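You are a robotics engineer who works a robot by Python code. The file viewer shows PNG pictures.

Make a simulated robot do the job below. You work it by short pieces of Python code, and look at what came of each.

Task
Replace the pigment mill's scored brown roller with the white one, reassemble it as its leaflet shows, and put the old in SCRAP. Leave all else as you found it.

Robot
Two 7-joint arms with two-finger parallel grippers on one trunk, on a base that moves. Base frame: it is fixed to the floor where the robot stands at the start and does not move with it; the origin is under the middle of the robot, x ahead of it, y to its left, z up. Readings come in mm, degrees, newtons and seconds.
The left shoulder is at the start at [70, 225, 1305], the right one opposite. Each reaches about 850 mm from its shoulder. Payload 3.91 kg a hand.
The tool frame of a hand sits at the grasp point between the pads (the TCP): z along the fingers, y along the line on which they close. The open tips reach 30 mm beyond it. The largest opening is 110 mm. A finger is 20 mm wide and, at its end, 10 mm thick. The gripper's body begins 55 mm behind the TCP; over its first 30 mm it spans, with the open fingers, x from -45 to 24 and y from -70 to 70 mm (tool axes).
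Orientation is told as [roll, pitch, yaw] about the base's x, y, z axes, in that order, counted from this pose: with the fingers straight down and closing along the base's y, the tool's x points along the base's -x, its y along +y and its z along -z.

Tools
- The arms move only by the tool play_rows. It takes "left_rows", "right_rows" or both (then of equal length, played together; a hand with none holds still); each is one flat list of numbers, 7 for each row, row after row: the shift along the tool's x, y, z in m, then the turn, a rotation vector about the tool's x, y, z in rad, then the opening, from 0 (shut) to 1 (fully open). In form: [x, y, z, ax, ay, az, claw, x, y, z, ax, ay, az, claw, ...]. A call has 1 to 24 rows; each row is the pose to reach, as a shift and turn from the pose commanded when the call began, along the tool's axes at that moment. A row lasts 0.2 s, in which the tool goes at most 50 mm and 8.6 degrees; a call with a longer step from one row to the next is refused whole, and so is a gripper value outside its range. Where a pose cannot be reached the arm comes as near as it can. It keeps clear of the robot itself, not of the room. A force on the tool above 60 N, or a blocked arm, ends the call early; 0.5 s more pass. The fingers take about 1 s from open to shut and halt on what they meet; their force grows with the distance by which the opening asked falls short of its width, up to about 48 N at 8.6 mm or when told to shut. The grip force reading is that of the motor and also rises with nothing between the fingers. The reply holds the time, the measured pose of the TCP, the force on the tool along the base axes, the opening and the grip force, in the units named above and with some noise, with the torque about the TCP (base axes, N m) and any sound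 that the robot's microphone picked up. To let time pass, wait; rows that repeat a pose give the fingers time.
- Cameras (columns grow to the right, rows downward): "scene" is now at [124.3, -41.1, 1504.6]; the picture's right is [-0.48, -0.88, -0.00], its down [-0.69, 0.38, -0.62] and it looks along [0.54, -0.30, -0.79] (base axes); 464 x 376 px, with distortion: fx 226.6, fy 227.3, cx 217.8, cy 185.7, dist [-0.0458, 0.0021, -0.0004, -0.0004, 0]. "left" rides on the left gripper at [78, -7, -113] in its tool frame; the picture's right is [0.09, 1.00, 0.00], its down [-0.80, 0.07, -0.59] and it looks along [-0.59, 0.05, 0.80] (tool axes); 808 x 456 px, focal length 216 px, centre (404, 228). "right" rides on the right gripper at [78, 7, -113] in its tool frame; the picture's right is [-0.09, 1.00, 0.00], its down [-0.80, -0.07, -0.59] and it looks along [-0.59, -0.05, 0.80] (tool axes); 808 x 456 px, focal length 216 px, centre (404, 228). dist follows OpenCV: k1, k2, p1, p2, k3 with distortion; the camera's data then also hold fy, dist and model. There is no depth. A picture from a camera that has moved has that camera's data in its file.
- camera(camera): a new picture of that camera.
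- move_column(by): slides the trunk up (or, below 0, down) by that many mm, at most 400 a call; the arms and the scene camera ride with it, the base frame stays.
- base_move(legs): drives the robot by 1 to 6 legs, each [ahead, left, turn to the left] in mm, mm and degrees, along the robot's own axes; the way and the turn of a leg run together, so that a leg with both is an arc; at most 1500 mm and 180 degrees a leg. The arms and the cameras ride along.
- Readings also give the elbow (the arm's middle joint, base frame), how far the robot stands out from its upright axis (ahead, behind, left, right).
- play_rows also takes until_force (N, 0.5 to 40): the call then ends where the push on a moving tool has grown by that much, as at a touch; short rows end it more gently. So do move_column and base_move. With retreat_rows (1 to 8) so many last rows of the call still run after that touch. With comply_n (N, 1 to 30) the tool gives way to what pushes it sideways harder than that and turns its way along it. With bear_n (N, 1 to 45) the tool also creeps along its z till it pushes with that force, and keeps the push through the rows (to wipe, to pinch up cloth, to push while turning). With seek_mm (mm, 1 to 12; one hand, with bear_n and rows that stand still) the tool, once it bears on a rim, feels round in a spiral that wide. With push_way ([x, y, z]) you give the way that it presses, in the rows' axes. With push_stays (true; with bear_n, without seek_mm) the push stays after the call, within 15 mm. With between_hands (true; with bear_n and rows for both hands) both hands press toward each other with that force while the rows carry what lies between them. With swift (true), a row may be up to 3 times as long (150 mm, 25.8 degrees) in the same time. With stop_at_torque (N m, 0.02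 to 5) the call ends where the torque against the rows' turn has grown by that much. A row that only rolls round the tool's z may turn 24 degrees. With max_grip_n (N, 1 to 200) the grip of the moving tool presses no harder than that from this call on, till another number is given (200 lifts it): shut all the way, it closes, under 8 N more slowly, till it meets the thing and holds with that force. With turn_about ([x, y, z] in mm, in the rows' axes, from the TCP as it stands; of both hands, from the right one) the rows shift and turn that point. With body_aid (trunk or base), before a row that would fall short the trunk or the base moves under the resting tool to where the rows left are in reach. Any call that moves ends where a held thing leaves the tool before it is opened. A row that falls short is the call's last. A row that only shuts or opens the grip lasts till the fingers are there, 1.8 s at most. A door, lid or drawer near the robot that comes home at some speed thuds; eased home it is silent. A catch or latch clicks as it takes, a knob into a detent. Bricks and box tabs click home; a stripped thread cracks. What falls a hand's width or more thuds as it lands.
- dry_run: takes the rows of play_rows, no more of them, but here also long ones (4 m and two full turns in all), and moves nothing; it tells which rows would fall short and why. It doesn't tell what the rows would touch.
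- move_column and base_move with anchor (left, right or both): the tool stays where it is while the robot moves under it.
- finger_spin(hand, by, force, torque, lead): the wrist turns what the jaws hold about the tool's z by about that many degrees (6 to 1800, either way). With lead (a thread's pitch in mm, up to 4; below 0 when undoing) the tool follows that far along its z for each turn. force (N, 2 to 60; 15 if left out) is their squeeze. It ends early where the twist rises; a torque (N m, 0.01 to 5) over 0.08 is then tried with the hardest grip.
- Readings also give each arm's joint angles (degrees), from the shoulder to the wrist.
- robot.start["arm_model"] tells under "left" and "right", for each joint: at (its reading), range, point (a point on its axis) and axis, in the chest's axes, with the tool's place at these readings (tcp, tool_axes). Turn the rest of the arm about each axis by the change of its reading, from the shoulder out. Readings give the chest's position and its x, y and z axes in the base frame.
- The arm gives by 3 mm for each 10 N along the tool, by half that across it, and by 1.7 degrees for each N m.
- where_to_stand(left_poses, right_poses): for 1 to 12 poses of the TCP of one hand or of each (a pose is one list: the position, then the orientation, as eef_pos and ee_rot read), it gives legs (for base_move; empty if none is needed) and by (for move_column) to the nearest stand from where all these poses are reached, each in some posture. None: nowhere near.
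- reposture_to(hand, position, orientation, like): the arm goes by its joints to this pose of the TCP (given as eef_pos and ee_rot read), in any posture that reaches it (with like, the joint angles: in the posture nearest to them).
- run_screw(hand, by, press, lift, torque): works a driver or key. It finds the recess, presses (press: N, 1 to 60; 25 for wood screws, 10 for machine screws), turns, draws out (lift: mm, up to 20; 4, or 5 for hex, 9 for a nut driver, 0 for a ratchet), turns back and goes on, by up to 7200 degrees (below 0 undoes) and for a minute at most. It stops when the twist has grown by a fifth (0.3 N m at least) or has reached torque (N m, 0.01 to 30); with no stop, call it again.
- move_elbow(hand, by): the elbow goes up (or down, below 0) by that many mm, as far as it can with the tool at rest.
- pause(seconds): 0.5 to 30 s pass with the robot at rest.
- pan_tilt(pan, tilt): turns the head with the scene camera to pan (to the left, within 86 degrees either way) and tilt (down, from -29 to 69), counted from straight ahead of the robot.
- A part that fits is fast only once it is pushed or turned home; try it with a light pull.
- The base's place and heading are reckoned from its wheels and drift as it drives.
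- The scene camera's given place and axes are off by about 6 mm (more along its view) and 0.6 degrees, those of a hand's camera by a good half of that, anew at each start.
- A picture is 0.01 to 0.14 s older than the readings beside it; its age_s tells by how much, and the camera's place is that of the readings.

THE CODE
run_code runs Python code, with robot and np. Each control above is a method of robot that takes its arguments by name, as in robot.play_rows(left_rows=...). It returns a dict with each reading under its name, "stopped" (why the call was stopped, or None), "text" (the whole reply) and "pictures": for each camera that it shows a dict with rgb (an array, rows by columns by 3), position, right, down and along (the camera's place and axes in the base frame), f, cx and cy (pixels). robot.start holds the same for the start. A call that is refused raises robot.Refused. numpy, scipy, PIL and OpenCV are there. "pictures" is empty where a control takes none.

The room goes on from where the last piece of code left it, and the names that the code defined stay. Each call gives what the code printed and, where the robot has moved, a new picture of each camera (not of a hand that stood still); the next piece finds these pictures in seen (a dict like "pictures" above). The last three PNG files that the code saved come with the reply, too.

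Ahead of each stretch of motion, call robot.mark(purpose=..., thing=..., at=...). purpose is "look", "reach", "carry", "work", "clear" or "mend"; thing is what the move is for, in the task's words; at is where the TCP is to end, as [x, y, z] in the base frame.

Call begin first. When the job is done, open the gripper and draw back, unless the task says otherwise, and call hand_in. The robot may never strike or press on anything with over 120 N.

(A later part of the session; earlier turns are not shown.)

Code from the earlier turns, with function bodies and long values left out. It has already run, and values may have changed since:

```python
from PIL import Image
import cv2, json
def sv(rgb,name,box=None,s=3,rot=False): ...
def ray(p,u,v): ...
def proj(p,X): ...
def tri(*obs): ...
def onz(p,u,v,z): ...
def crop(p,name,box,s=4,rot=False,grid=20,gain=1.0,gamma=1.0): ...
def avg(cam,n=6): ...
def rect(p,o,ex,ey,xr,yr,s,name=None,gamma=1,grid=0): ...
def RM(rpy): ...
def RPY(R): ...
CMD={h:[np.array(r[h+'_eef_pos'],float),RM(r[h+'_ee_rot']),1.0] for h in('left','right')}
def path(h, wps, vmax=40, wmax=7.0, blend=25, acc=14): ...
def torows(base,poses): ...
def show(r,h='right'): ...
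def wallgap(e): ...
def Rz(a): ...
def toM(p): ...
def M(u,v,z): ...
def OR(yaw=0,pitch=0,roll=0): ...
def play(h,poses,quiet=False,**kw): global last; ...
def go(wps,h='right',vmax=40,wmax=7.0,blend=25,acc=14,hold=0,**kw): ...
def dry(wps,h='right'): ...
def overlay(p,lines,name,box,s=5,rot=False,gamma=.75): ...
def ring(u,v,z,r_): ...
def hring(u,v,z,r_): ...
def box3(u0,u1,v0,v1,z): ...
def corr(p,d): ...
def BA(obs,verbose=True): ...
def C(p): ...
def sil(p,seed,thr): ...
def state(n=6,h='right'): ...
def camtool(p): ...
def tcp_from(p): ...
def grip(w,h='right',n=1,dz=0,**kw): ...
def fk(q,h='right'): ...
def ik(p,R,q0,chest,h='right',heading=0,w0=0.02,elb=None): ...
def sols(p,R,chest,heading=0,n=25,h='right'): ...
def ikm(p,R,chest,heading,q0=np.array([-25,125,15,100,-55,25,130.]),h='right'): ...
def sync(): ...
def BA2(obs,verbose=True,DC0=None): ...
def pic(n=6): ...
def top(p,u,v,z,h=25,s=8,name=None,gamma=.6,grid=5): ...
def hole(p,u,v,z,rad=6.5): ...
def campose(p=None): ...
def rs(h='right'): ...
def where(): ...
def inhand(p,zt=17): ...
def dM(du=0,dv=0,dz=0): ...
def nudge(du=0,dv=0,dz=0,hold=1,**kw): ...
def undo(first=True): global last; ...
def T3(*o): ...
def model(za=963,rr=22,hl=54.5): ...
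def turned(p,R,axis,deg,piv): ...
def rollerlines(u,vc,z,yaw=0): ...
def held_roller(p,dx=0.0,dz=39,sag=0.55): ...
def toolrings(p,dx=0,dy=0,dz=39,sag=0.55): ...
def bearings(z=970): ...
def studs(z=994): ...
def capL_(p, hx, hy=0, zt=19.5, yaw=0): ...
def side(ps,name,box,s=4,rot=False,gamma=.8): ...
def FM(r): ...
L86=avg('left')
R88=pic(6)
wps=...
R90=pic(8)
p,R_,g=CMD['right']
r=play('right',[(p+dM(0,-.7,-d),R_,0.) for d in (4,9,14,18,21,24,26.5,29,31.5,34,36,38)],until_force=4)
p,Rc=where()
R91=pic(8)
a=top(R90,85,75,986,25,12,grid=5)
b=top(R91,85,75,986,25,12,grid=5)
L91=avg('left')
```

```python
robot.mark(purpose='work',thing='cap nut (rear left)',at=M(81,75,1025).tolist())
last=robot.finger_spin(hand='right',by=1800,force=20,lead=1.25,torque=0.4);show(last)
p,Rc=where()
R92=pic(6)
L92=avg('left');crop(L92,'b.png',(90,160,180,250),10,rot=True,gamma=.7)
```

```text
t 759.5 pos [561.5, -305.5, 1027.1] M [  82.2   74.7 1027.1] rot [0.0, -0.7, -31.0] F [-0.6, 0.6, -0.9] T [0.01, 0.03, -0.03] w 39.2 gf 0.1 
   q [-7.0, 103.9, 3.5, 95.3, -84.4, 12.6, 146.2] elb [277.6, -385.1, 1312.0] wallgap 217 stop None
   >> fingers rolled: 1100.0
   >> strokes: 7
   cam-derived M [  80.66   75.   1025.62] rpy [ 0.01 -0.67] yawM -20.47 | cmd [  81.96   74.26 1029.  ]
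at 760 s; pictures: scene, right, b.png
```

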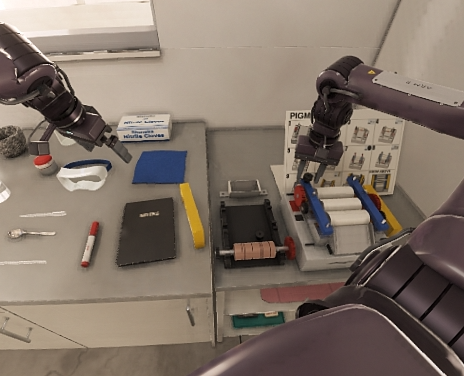

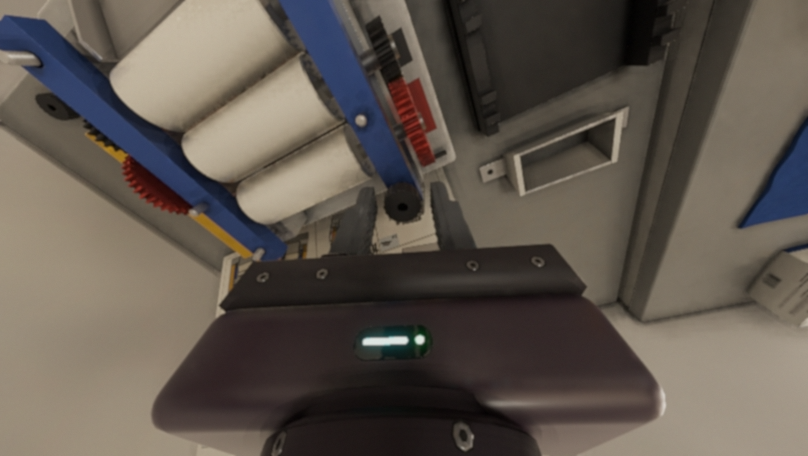

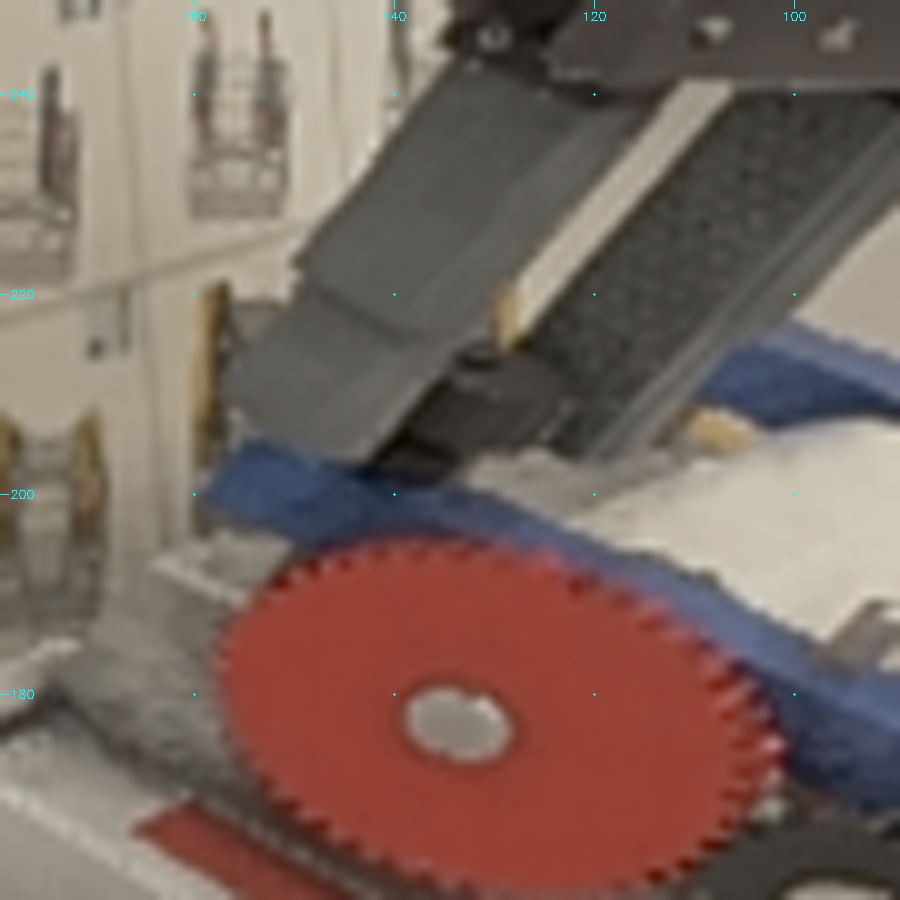

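```python
print('nut in tool',inhand(R92,17.8))
last=robot.finger_spin(hand='right',by=1000,force=20,lead=1.25,torque=0.4);show(last)
p,Rc=where()
R93=pic(6)
print('nut in tool',inhand(R93,17.8))
side([R91,R92,R93],'a.png',(370,160,440,240),8,gamma=.6)
L93=avg('left');crop(L93,'b.png',(90,160,180,250),10,rot=True,gamma=.7)
```

```text
nut in tool [-0.86 -0.66 17.81]
t 839.7 pos [559.8, -304.3, 1025.3] M [  80.3   75.6 1025.3] rot [-0.1, -0.1, -23.1] F [-0.8, -0.4, 0.1] T [-0.04, -0.01, 0.02] w 39.0 gf 0.1 
   q [-9.0, 103.4, 5.5, 94.7, -85.2, 12.5, 137.9] elb [276.2, -387.2, 1311.1] wallgap 215 stop the twist at the wrist rose to the torque asked for
   >> fingers rolled: 859.0
   >> strokes: 8
   >> stopped: the twist at the wrist rose to the torque asked for
   cam-derived M [  78.89   75.83 1024.36] rpy [-0.21 -0.03] yawM -12.53 | cmd [  81.96   74.26 1029.  ]
nut in tool [-1.33 -0.8  17.8 ]
at 840 s; pictures: scene, right, a.png, b.png
```

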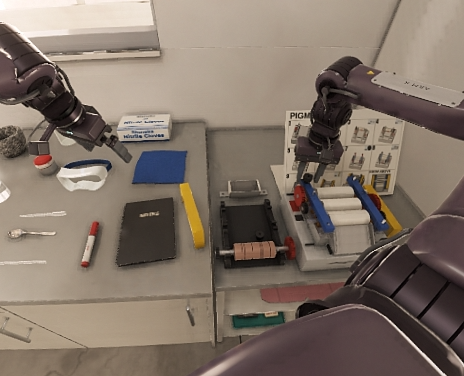

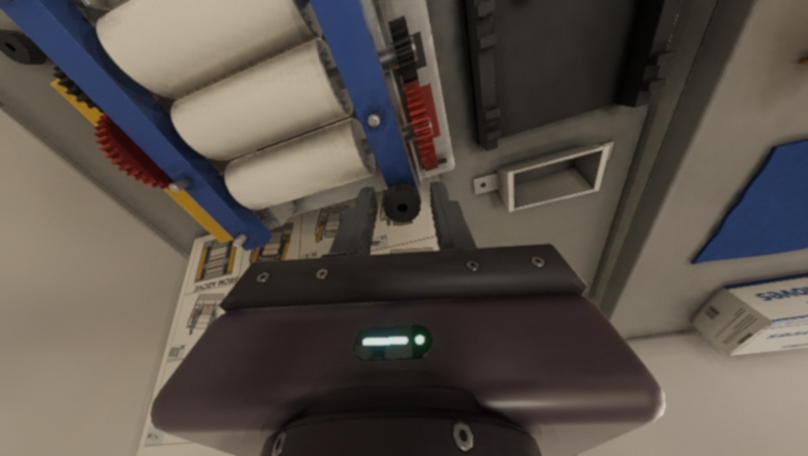

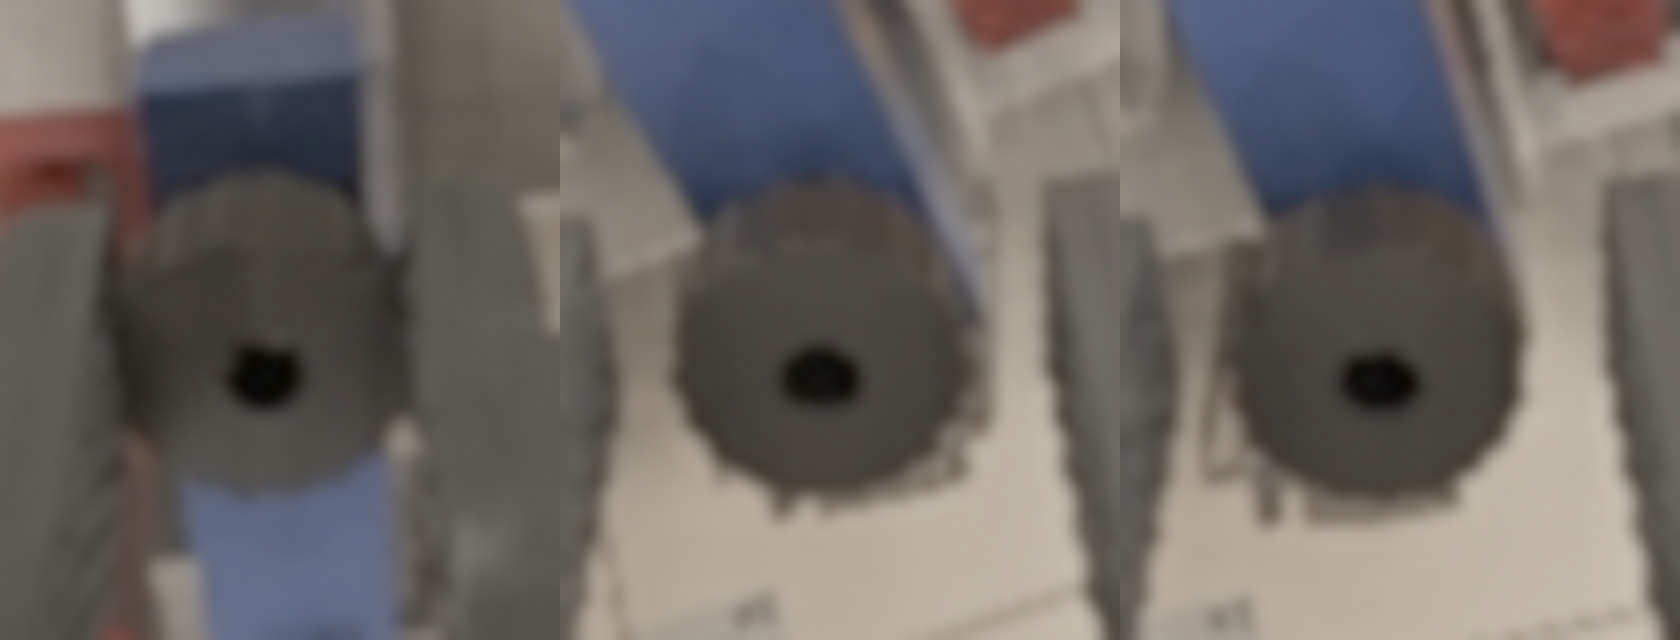

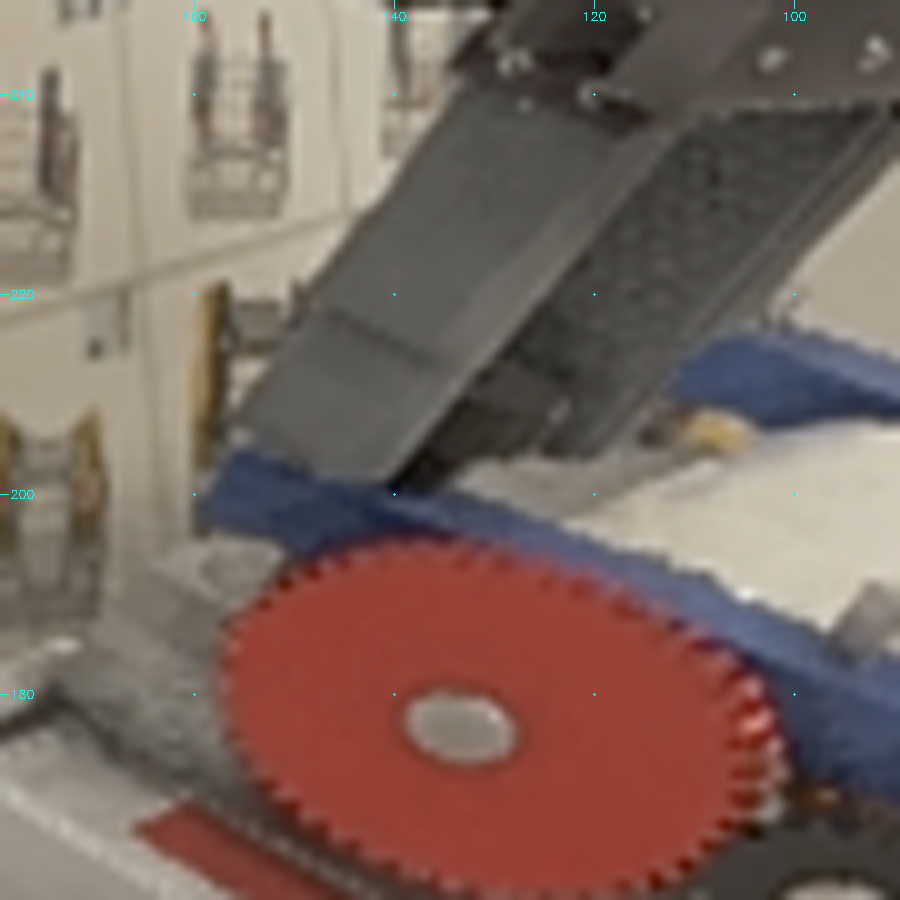

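```python
CMD['right'][2]=39/110;rs()
robot.mark(purpose='reach',thing='cap nut (front left)',at=M(-23,222,896).tolist())
p=toM(CMD['right'][0])
wps=[(M(p[0],p[1],1052),OR(-8),40),(M(45,125,1068),OR(60),40),(M(0,195,1050),OR(125),40),(M(-22,221,990),OR(172),42),(M(-22,221,930),OR(180),42)]
dry(wps)
r=go(wps,acc=10,wmax=8.2,hold=1)
p,Rc=where()
R94=pic(6)
h=hole(R94,-23,222,878);print(h)
Image.fromarray(top(R94,-20,222,878,60,7,grid=10)).save('a.png')
```

```text
right hand would fall short: row 14, 15 (row 14: joint 5, 7 at its end (1 is at the shoulder); short by 18.0 mm and 172.0 degrees; another posture of the arm reaches the last pose; with body_aid the robot looks for a place from which the rows are in reach)
t 847.7 pos [489.1, -144.8, 930.8] M [-18.2 219.6 930.8] rot [0.3, 0.3, 169.2] F [0.2, -0.4, -0.5] T [0.03, 0.01, -0.02] w 42.4 gf 0.1 
   q [-31.2, 131.3, 1.4, 123.3, -42.0, 10.8, -10.4] elb [343.1, -294.9, 1402.0] wallgap 318 stop None
   >> right joints allow a turn about the tool's z of: [190.0, -160.0]
   cam-derived M [-19.43 219.47 930.62] rpy [0.29 0.25] yawM 179.77 | cmd [-22. 221. 930.]
[-23.48 221.58]
at 848 s; pictures: scene, right, a.png
```

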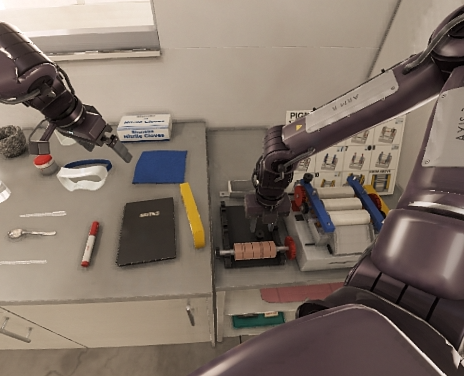

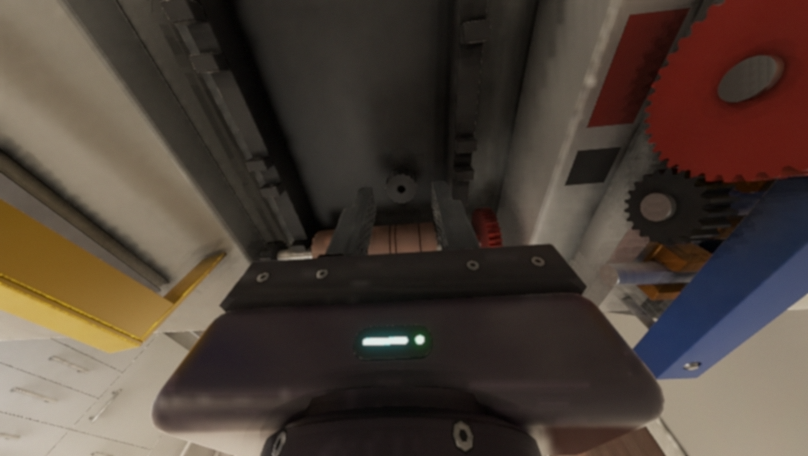

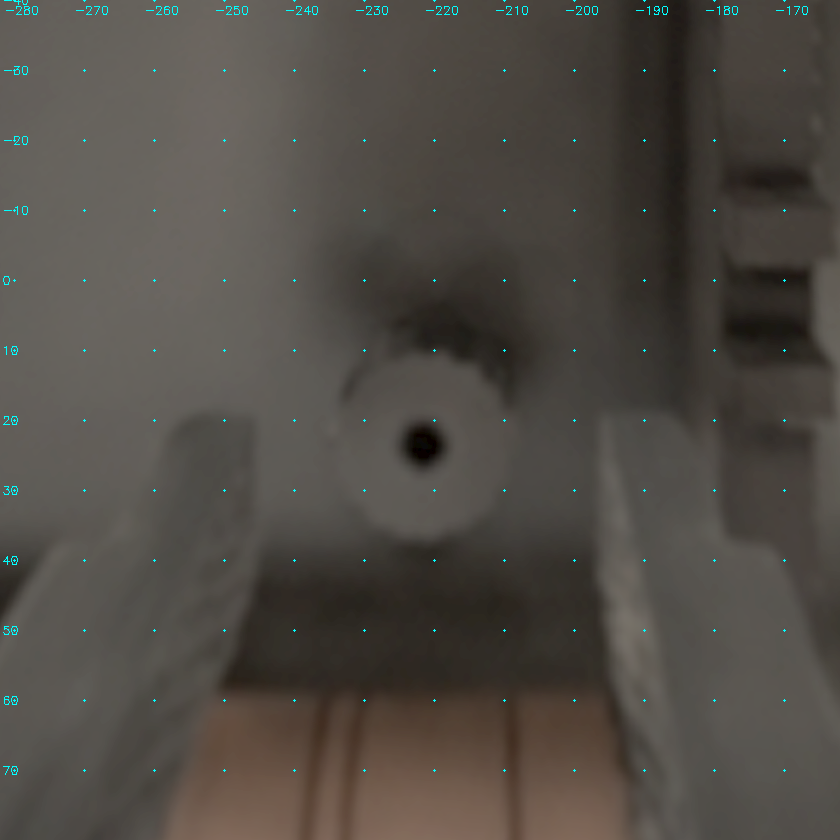

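```python
r=go([(M(-24.3,222.3,896),OR(180),40)],vmax=12,acc=6,hold=1,until_force=6)
p,Rc=where()
R95=pic(6)
o=inhand(R95,17.8);print('nut in tool',o)
if not r['stopped'] and abs(o[0]+.4)<1.3 and abs(o[1])<2:
    r=grip(0,max_grip_n=20);FM(r)
    R96=pic(6);p,Rc=where();print('nut in tool',inhand(R96,17.8))
```

```text
t 850.4 pos [487.6, -141.9, 895.7] M [-20.2 222.2 895.7] rot [0.3, 0.2, 169.2] F [0.3, 0.0, 0.3] T [-0.03, -0.03, -0.02] w 40.0 gf 0.2 
   q [-39.7, 131.0, 3.8, 121.1, -38.8, 6.5, -10.2] elb [366.3, -287.2, 1380.2] wallgap 330 stop None
   >> right joints allow a turn about the tool's z of: [190.0, -170.0]
   cam-derived M [-21.69 222.83 896.31] rpy [0.21 0.27] yawM 179.72 | cmd [-24.3 222.3 896. ]
nut in tool [-1.32  0.69 17.8 ]
t 851.8 pos [487.7, -142.3, 895.6] M [-20.  221.8 895.6] rot [0.2, -0.1, 169.3] F [0.3, -0.1, -0.2] T [0.0, 0.0, -0.01] w 24.9 gf 17.4 
   q [-39.7, 130.9, 3.8, 120.9, -38.8, 6.9, -10.4] elb [363.6, -288.7, 1380.6] wallgap 328 stop None
   >> right joints allow a turn about the tool's z of: [190.0, -170.0]
   F(M) [ 0.3 -0.  -0.2] T(M) [ 0.    0.   -0.01]
   cam-derived M [-20.47 220.91 895.58] rpy [0.11 0.  ] yawM 179.64 | cmd [-24.3 222.3 896. ]
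nut in tool [-2.23 -0.17 17.8 ]
at 852 s; pictures: scene, right
```

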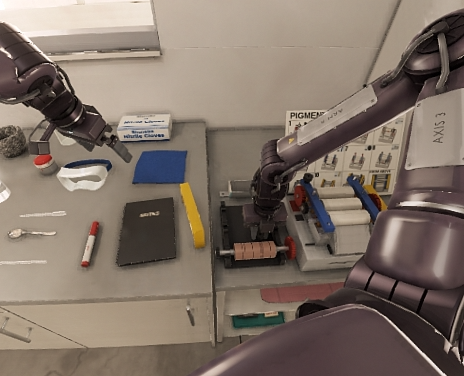

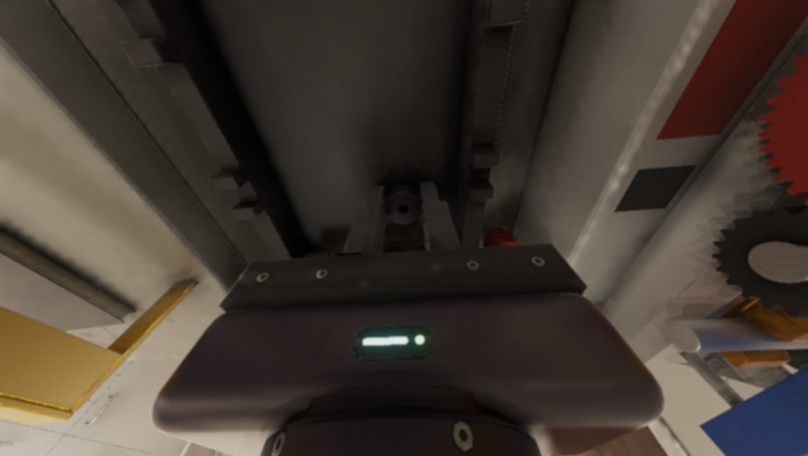

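```python
robot.mark(purpose='carry',thing='cap nut (front left)',at=M(-78,75,1029).tolist())
wps=[(M(-25,220,985),OR(180),None),(M(-45,170,1065),OR(180),None),(M(-74,85,1078),OR(180),None),(M(-77,75,1064),OR(180),None)]
dry(wps)
r=go(wps,acc=9,hold=2)
p,Rc=where()
R97=pic(8)
print('nut in tool',inhand(R97,17.8))
Image.fromarray(np.hstack([top(R90,80,75,986,25,16,grid=5),top(R97,-80,75,986,25,16,grid=5)])).save('b.png')
```

```text
every row is in reach
t 854.6 pos [407.6, -276.5, 1063.8] M [ -74.4   75.3 1063.8] rot [0.2, -0.1, 169.3] F [-0.6, 0.2, -0.5] T [-0.01, 0.0, 0.0] w 24.9 gf 17.6 
   q [34.8, 133.6, -40.2, 133.0, -67.1, 26.6, -40.1] elb [137.3, -362.0, 1411.1] wallgap 213 stop None
   >> right joints allow a turn about the tool's z of: [210.0, -130.0]
   cam-derived M [ -74.29   74.6  1062.29] rpy [ 0.1  -0.07] yawM 179.69 | cmd [ -77.   75. 1064.]
nut in tool [-2.25 -0.34 17.8 ]
at 855 s; pictures: scene, right, b.png
```

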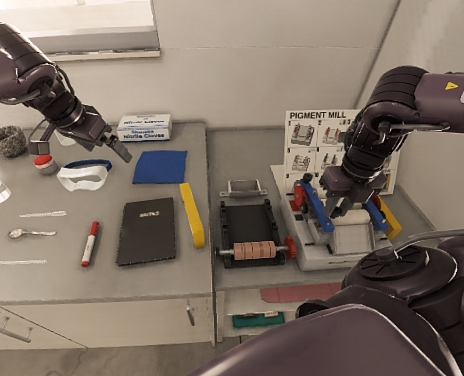

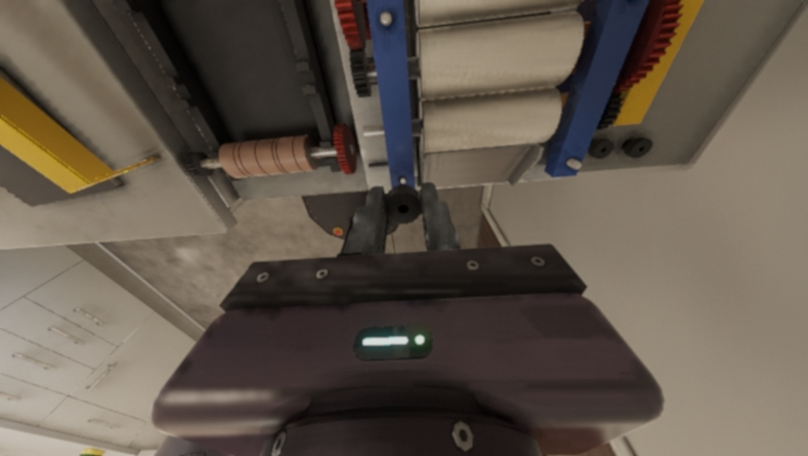

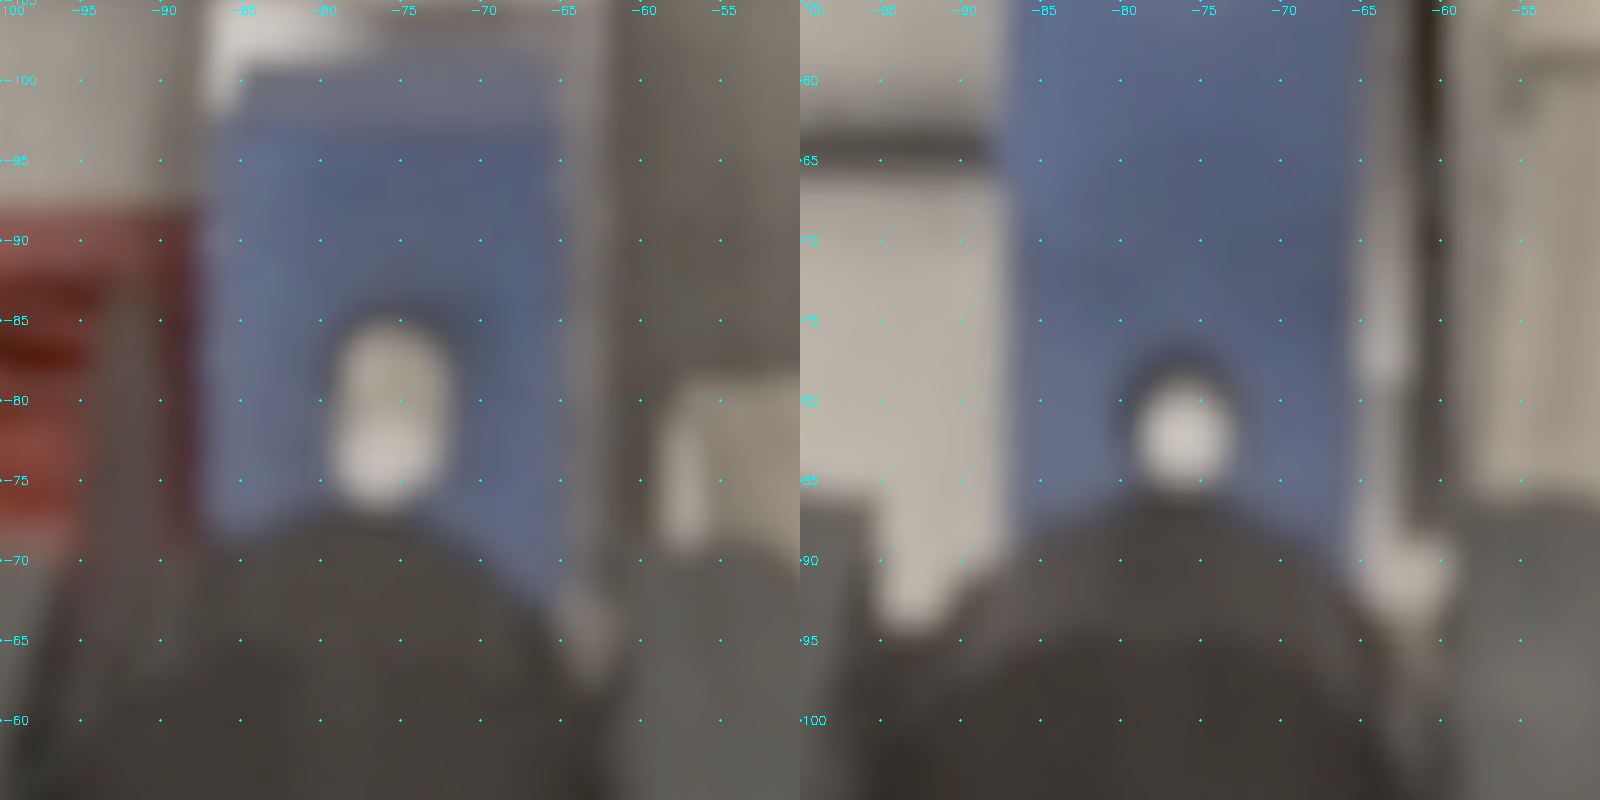

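```python
L97=avg('left')
side([L86,L93,L97],'a.png',(0,60,180,240),4,rot=True,gamma=.7)
c=C(R97)
b=overlay(c,[[(-94,64,986),(94,64,986),(94,86,986),(-94,86,986),(-94,64,986)],[(-94,-64,986),(94,-64,986),(94,-86,986),(-94,-86,986),(-94,-64,986)],hring(-80,75,994,2.3),hring(-80,-75,994,2.3),hring(22.5,75,997,3.5)],'b.png',(340,0,660,230),5,gamma=.7)
```

```text
at 855 s; pictures: b.png
```

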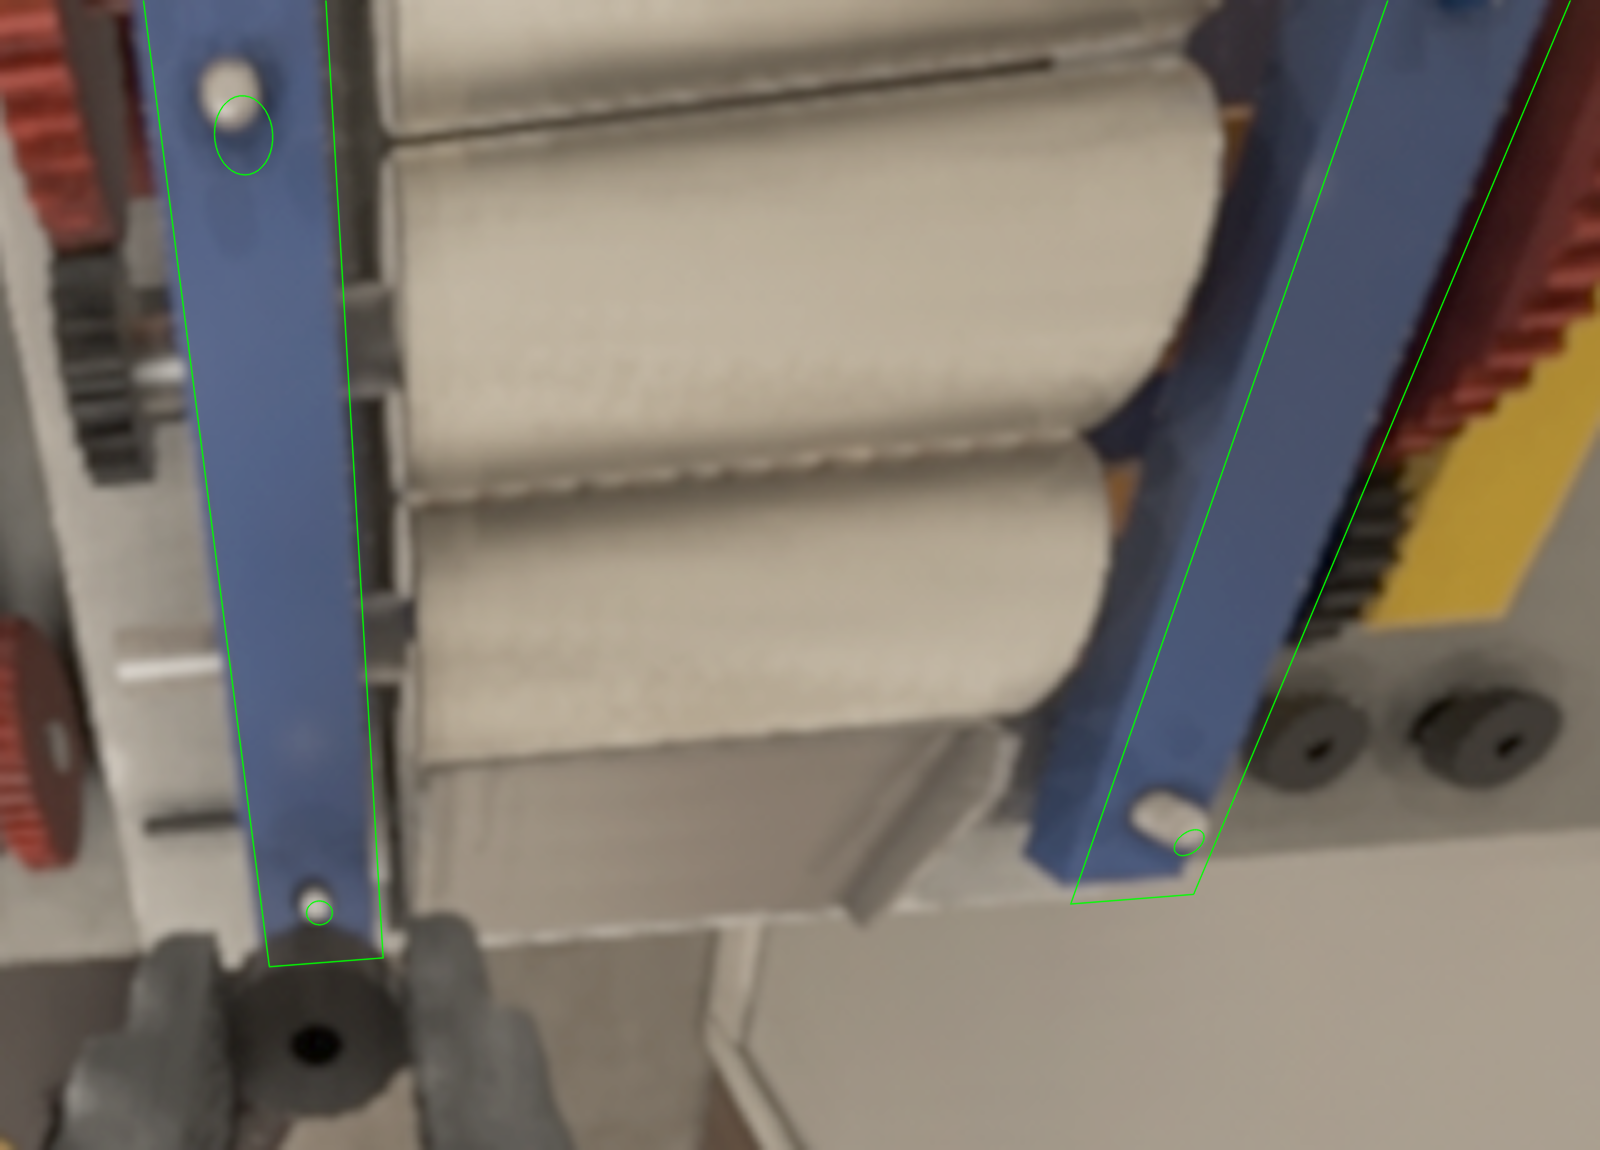

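```python
def stack(ps,name,box,s=4,rot=False,gamma=.7,ax=0):
    ims=[]
    for p in ps:
        x0,y0,x1,y1=box
        a=((p['rgb'][y0:y1,x0:x1]/255.)**gamma*255).astype(np.uint8)
        a=cv2.resize(a,None,fx=s,fy=s,interpolation=cv2.INTER_CUBIC)
        if rot:a=a[::-1,::-1]
        ims.append(a)
    Image.fromarray(np.concatenate(ims,ax)).save(name)
stack([L86,L97],'c1.png',(0,90,180,225),5,rot=True,ax=1)
S97=avg('scene');crop(S97,'c2.png',(280,160,410,270),9,gamma=.8)
```

```text
at 855 s; pictures: c1.png, c2.png
```

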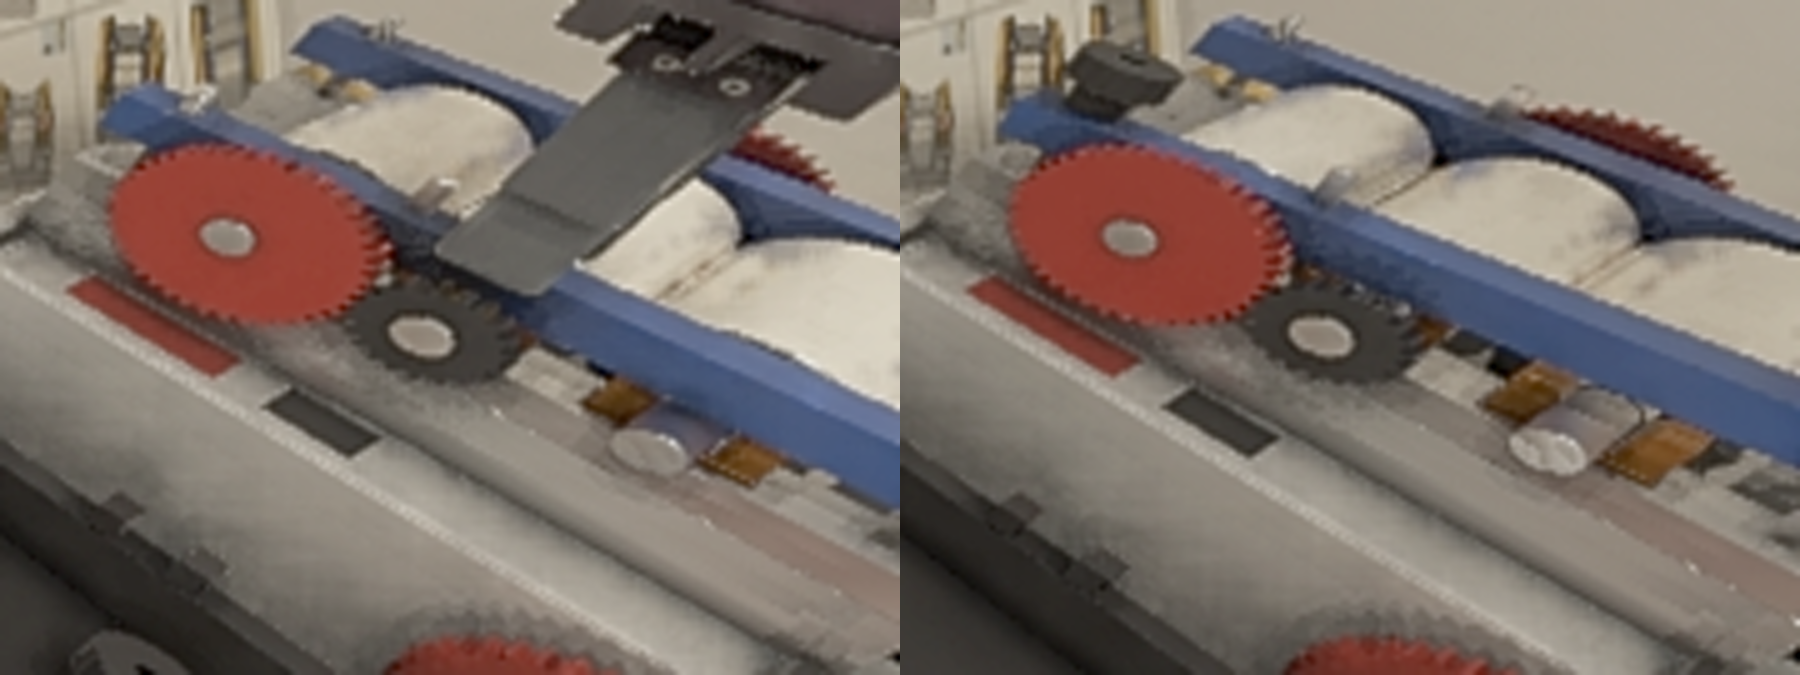

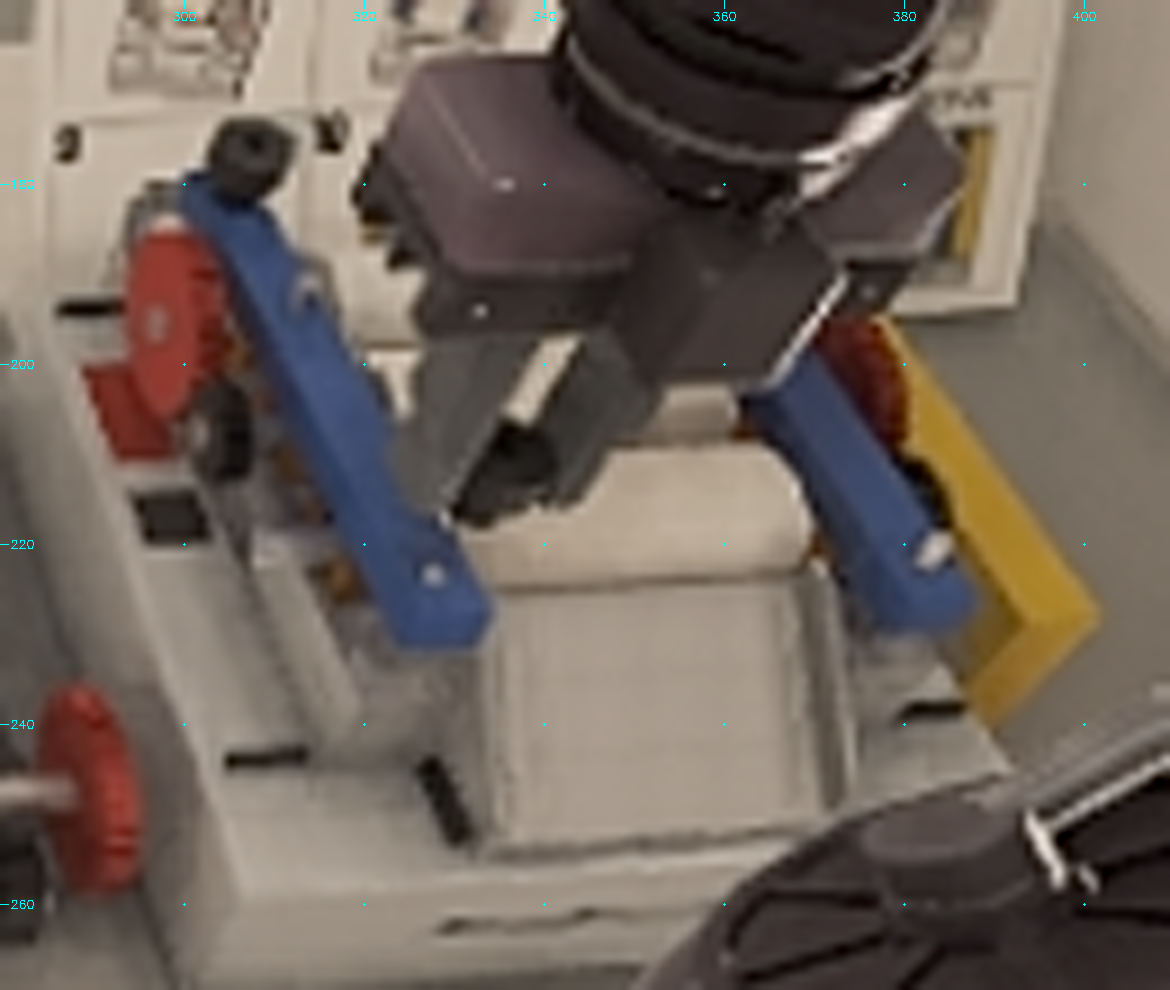

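```python
Ls=[k for k,v in globals().items() if isinstance(v,dict) and 'rgb' in v]
print(Ls)
for k in Ls:
    v=globals()[k]
    if k[0]=='L': print(k,np.round(v['position'],1),end='; ')
stack([L86,L91,L92,L93,L97],'c1.png',(0,120,70,190),5,rot=True,ax=1)
```

```text
['S0', 'L0', 'R0', 'S1', 'S2', 'S3', 'S4', 'R1', 'S5', 'L1', 'L0b', 'L2', 'R3', 'c', 'R4', 'R5', 'R6', 'R7', 'R8', 'R9', 'R10', 'R11', 'R12', 'R13', 'R14', 'R15', 'R16', 'R17', 'R18', 'R19', 'R20', 'R21', 'R22', 'R23', 'R24', 'R25', 'R26', 'R27', 'R28', 'R29', 'R30', 'R31', 'R32', 'R33', 'R34', 'R35', 'R36', 'R37', 'R38', 'R39', 'R40', 'R41', 'R42', 'R43', 'R44', 'R45', 'R46', 'R47', 'R48', 'R49', 'R50', 'R51', 'R52', 'R53', 'S6', 'R54', 'R55', 'R56', 'R57', 'R58', 'R59', 'R60', 'S7', 'L3', 'L4', 'R61', 'R62', 'L5', 'R63', 'R64', 'L6', 'R65', 'R66', 'L7', 'S8', 'R67', 'S9', 'R68', 'R69', 'R70', 'R71', 'S71', 'R72', 'R73', 'R74', 'R75', 'R76', 'R77', 'R78', 'R79', 'R80', 'R81', 'R82', 'R83', 'R84', 'L84', 'R85', 'R86', 'L86', 'R87', 'R88', 'R89', 'R90', 'R91', 'L91', 'R92', 'L92', 'R93', 'L93', 'R94', 'R95', 'R96', 'R97', 'L97', 'S97']
L0 [ 434.7  -40.2 1360. ]; L1 [ 569.4   40.6 1290.1]; L0b [ 434.7  -40.2 1360. ]; L2 [ 569.3   40.9 1290.5]; L3 [ 554.5  288.4 1220.4]; L4 [ 554.4  288.4 1220.7]; L5 [ 554.9  288.  1220.4]; L6 [ 554.8  288.6 1220.2]; L7 [ 554.4  288.4 1220.3]; L84 [ 554.2  289.6 1221.7]; L86 [ 554.2  289.4 1222. ]; L91 [ 554.4  289.3 1221.6]; L92 [ 554.4  289.4 1221.8]; L93 [ 554.4  289.4 1222. ]; L97 [ 554.2  289.7 1222. ];
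at 855 s; pictures: c1.png
```

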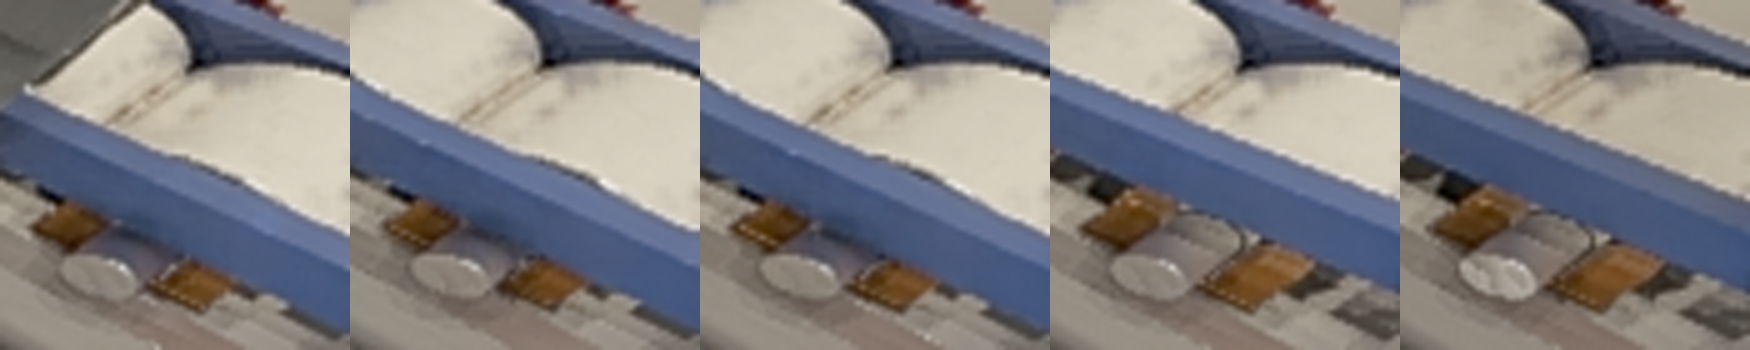

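```python
robot.mark(purpose='carry',thing='cap nut (front right)',at=M(-78,-75,1029).tolist())
wps=[(M(-78,0,1070),OR(180),None),(M(-78,-75,1064),OR(180),None)]
dry(wps)
r=go(wps,acc=9,hold=2,blend=40)
p,Rc=where()
R98=pic(8)
print('nut in tool',inhand(R98,17.8))
Image.fromarray(np.hstack([top(R90,80,75,986,25,16,grid=5),top(R98,-80,-75,986,25,16,grid=5)])).save('b.png')
```

```text
every row is in reach
t 856.7 pos [378.7, -425.1, 1064.7] M [ -75.9  -76.1 1064.7] rot [0.2, -0.1, 169.3] F [0.6, -0.3, -0.3] T [0.02, 0.01, 0.0] w 24.9 gf 16.6 
   q [38.9, 139.9, -60.9, 114.5, -65.0, 29.0, -70.0] elb [101.2, -355.6, 1414.0] wallgap 212 stop None
   >> right joints allow a turn about the tool's z of: [240.0, -100.0]
   cam-derived M [ -76.5   -75.51 1063.53] rpy [ 0.14 -0.11] yawM 179.73 | cmd [ -78.  -75. 1064.]
nut in tool [-2.39 -0.4  17.8 ]
at 857 s; pictures: scene, right, b.png
```

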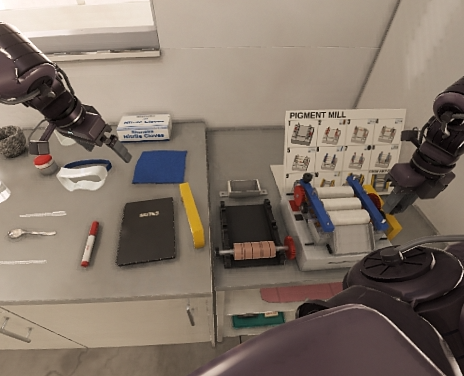

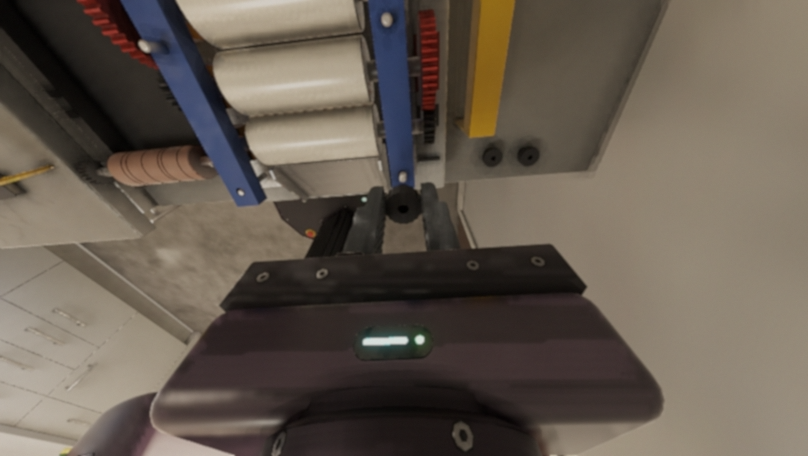

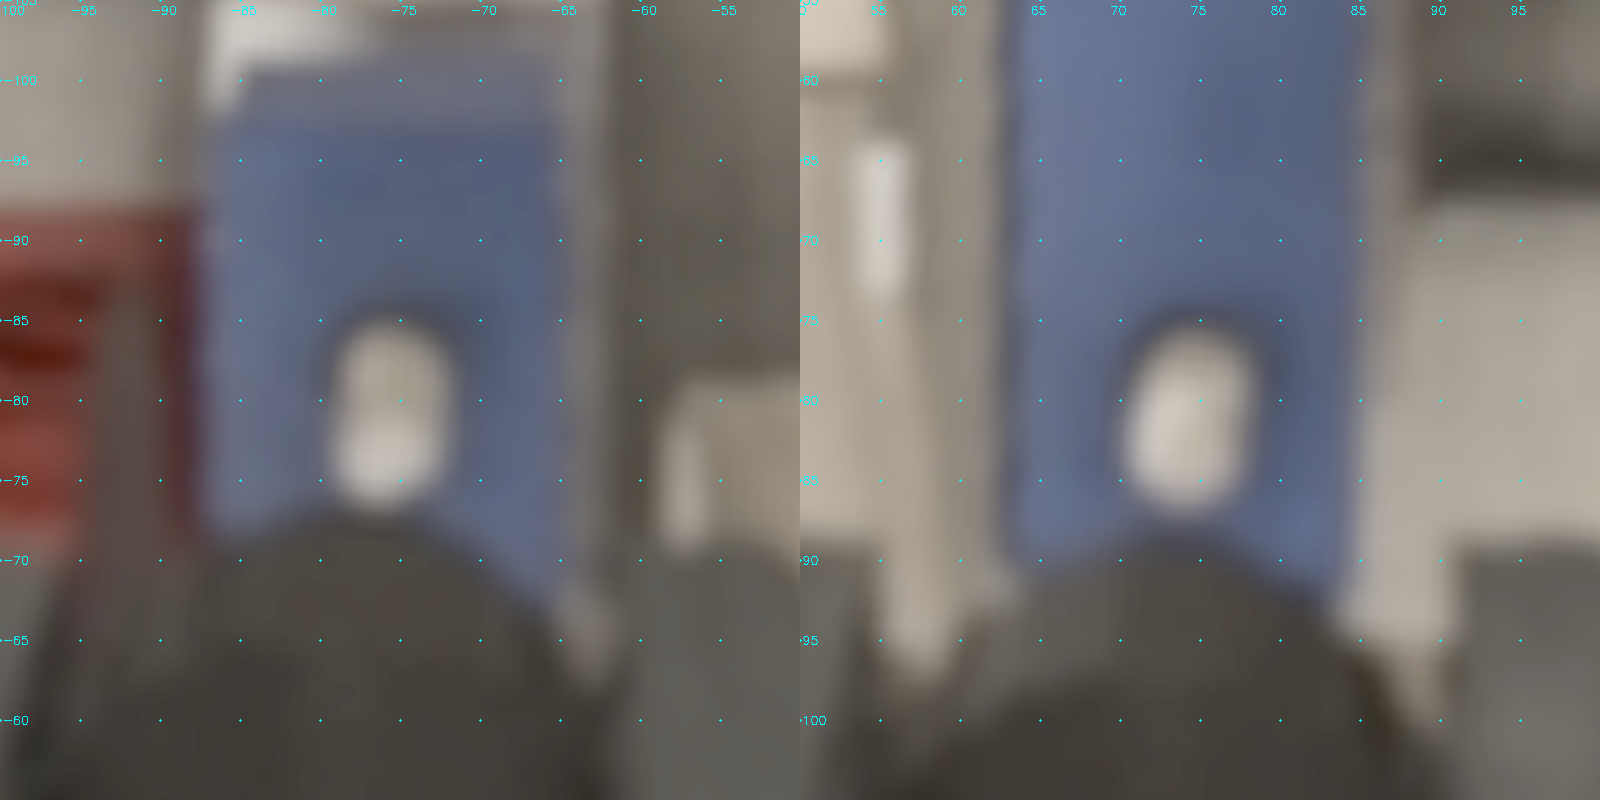

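```python
p,R_,g=CMD['right']
r=play('right',[(p+dM(0,.5,-d),R_,0.) for d in (4,9,14,18,21,24,26.5,29,31.5,34,36,38,40)],until_force=4)
p,Rc=where();FM(r)
R99=pic(8)
print('nut in tool',inhand(R99,17.8))
a=top(R98,-75,-75,986,25,12,grid=5);b=top(R99,-75,-75,986,25,12,grid=5)
Image.fromarray(np.hstack([a,b])).save('a.png')
```

```text
t 859.2 pos [379.8, -425.5, 1034.5] M [ -74.7  -76.3 1034.5] rot [0.1, -0.2, 169.3] F [-0.8, 0.6, -0.5] T [0.02, 0.06, 0.01] w 24.9 gf 17.0 
   q [39.3, 137.3, -64.8, 114.8, -61.9, 25.4, -68.9] elb [112.3, -363.9, 1407.9] wallgap 206 stop stopped in row 10 (right hand): the force on the tool changed by as much as was asked; the commanded pose now lies on the row's line, as far along as the tool got
   >> right joints allow a turn about the tool's z of: [240.0, -110.0]
   >> stopped in row 10 (right hand): the force on the tool changed by as much as was asked; the commanded pose now lies on the row's line, as far along as the tool got
   cam-derived M [ -76.43  -74.87 1035.79] rpy [ 0.14 -0.23] yawM 179.69 | cmd [ -74.74  -76.25 1034.5 ]
   F(M) [-0.9  0.4 -0.5] T(M) [0.01 0.06 0.01]
nut in tool [-2.37 -0.42 17.81]
at 859 s; pictures: scene, right, a.png
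```

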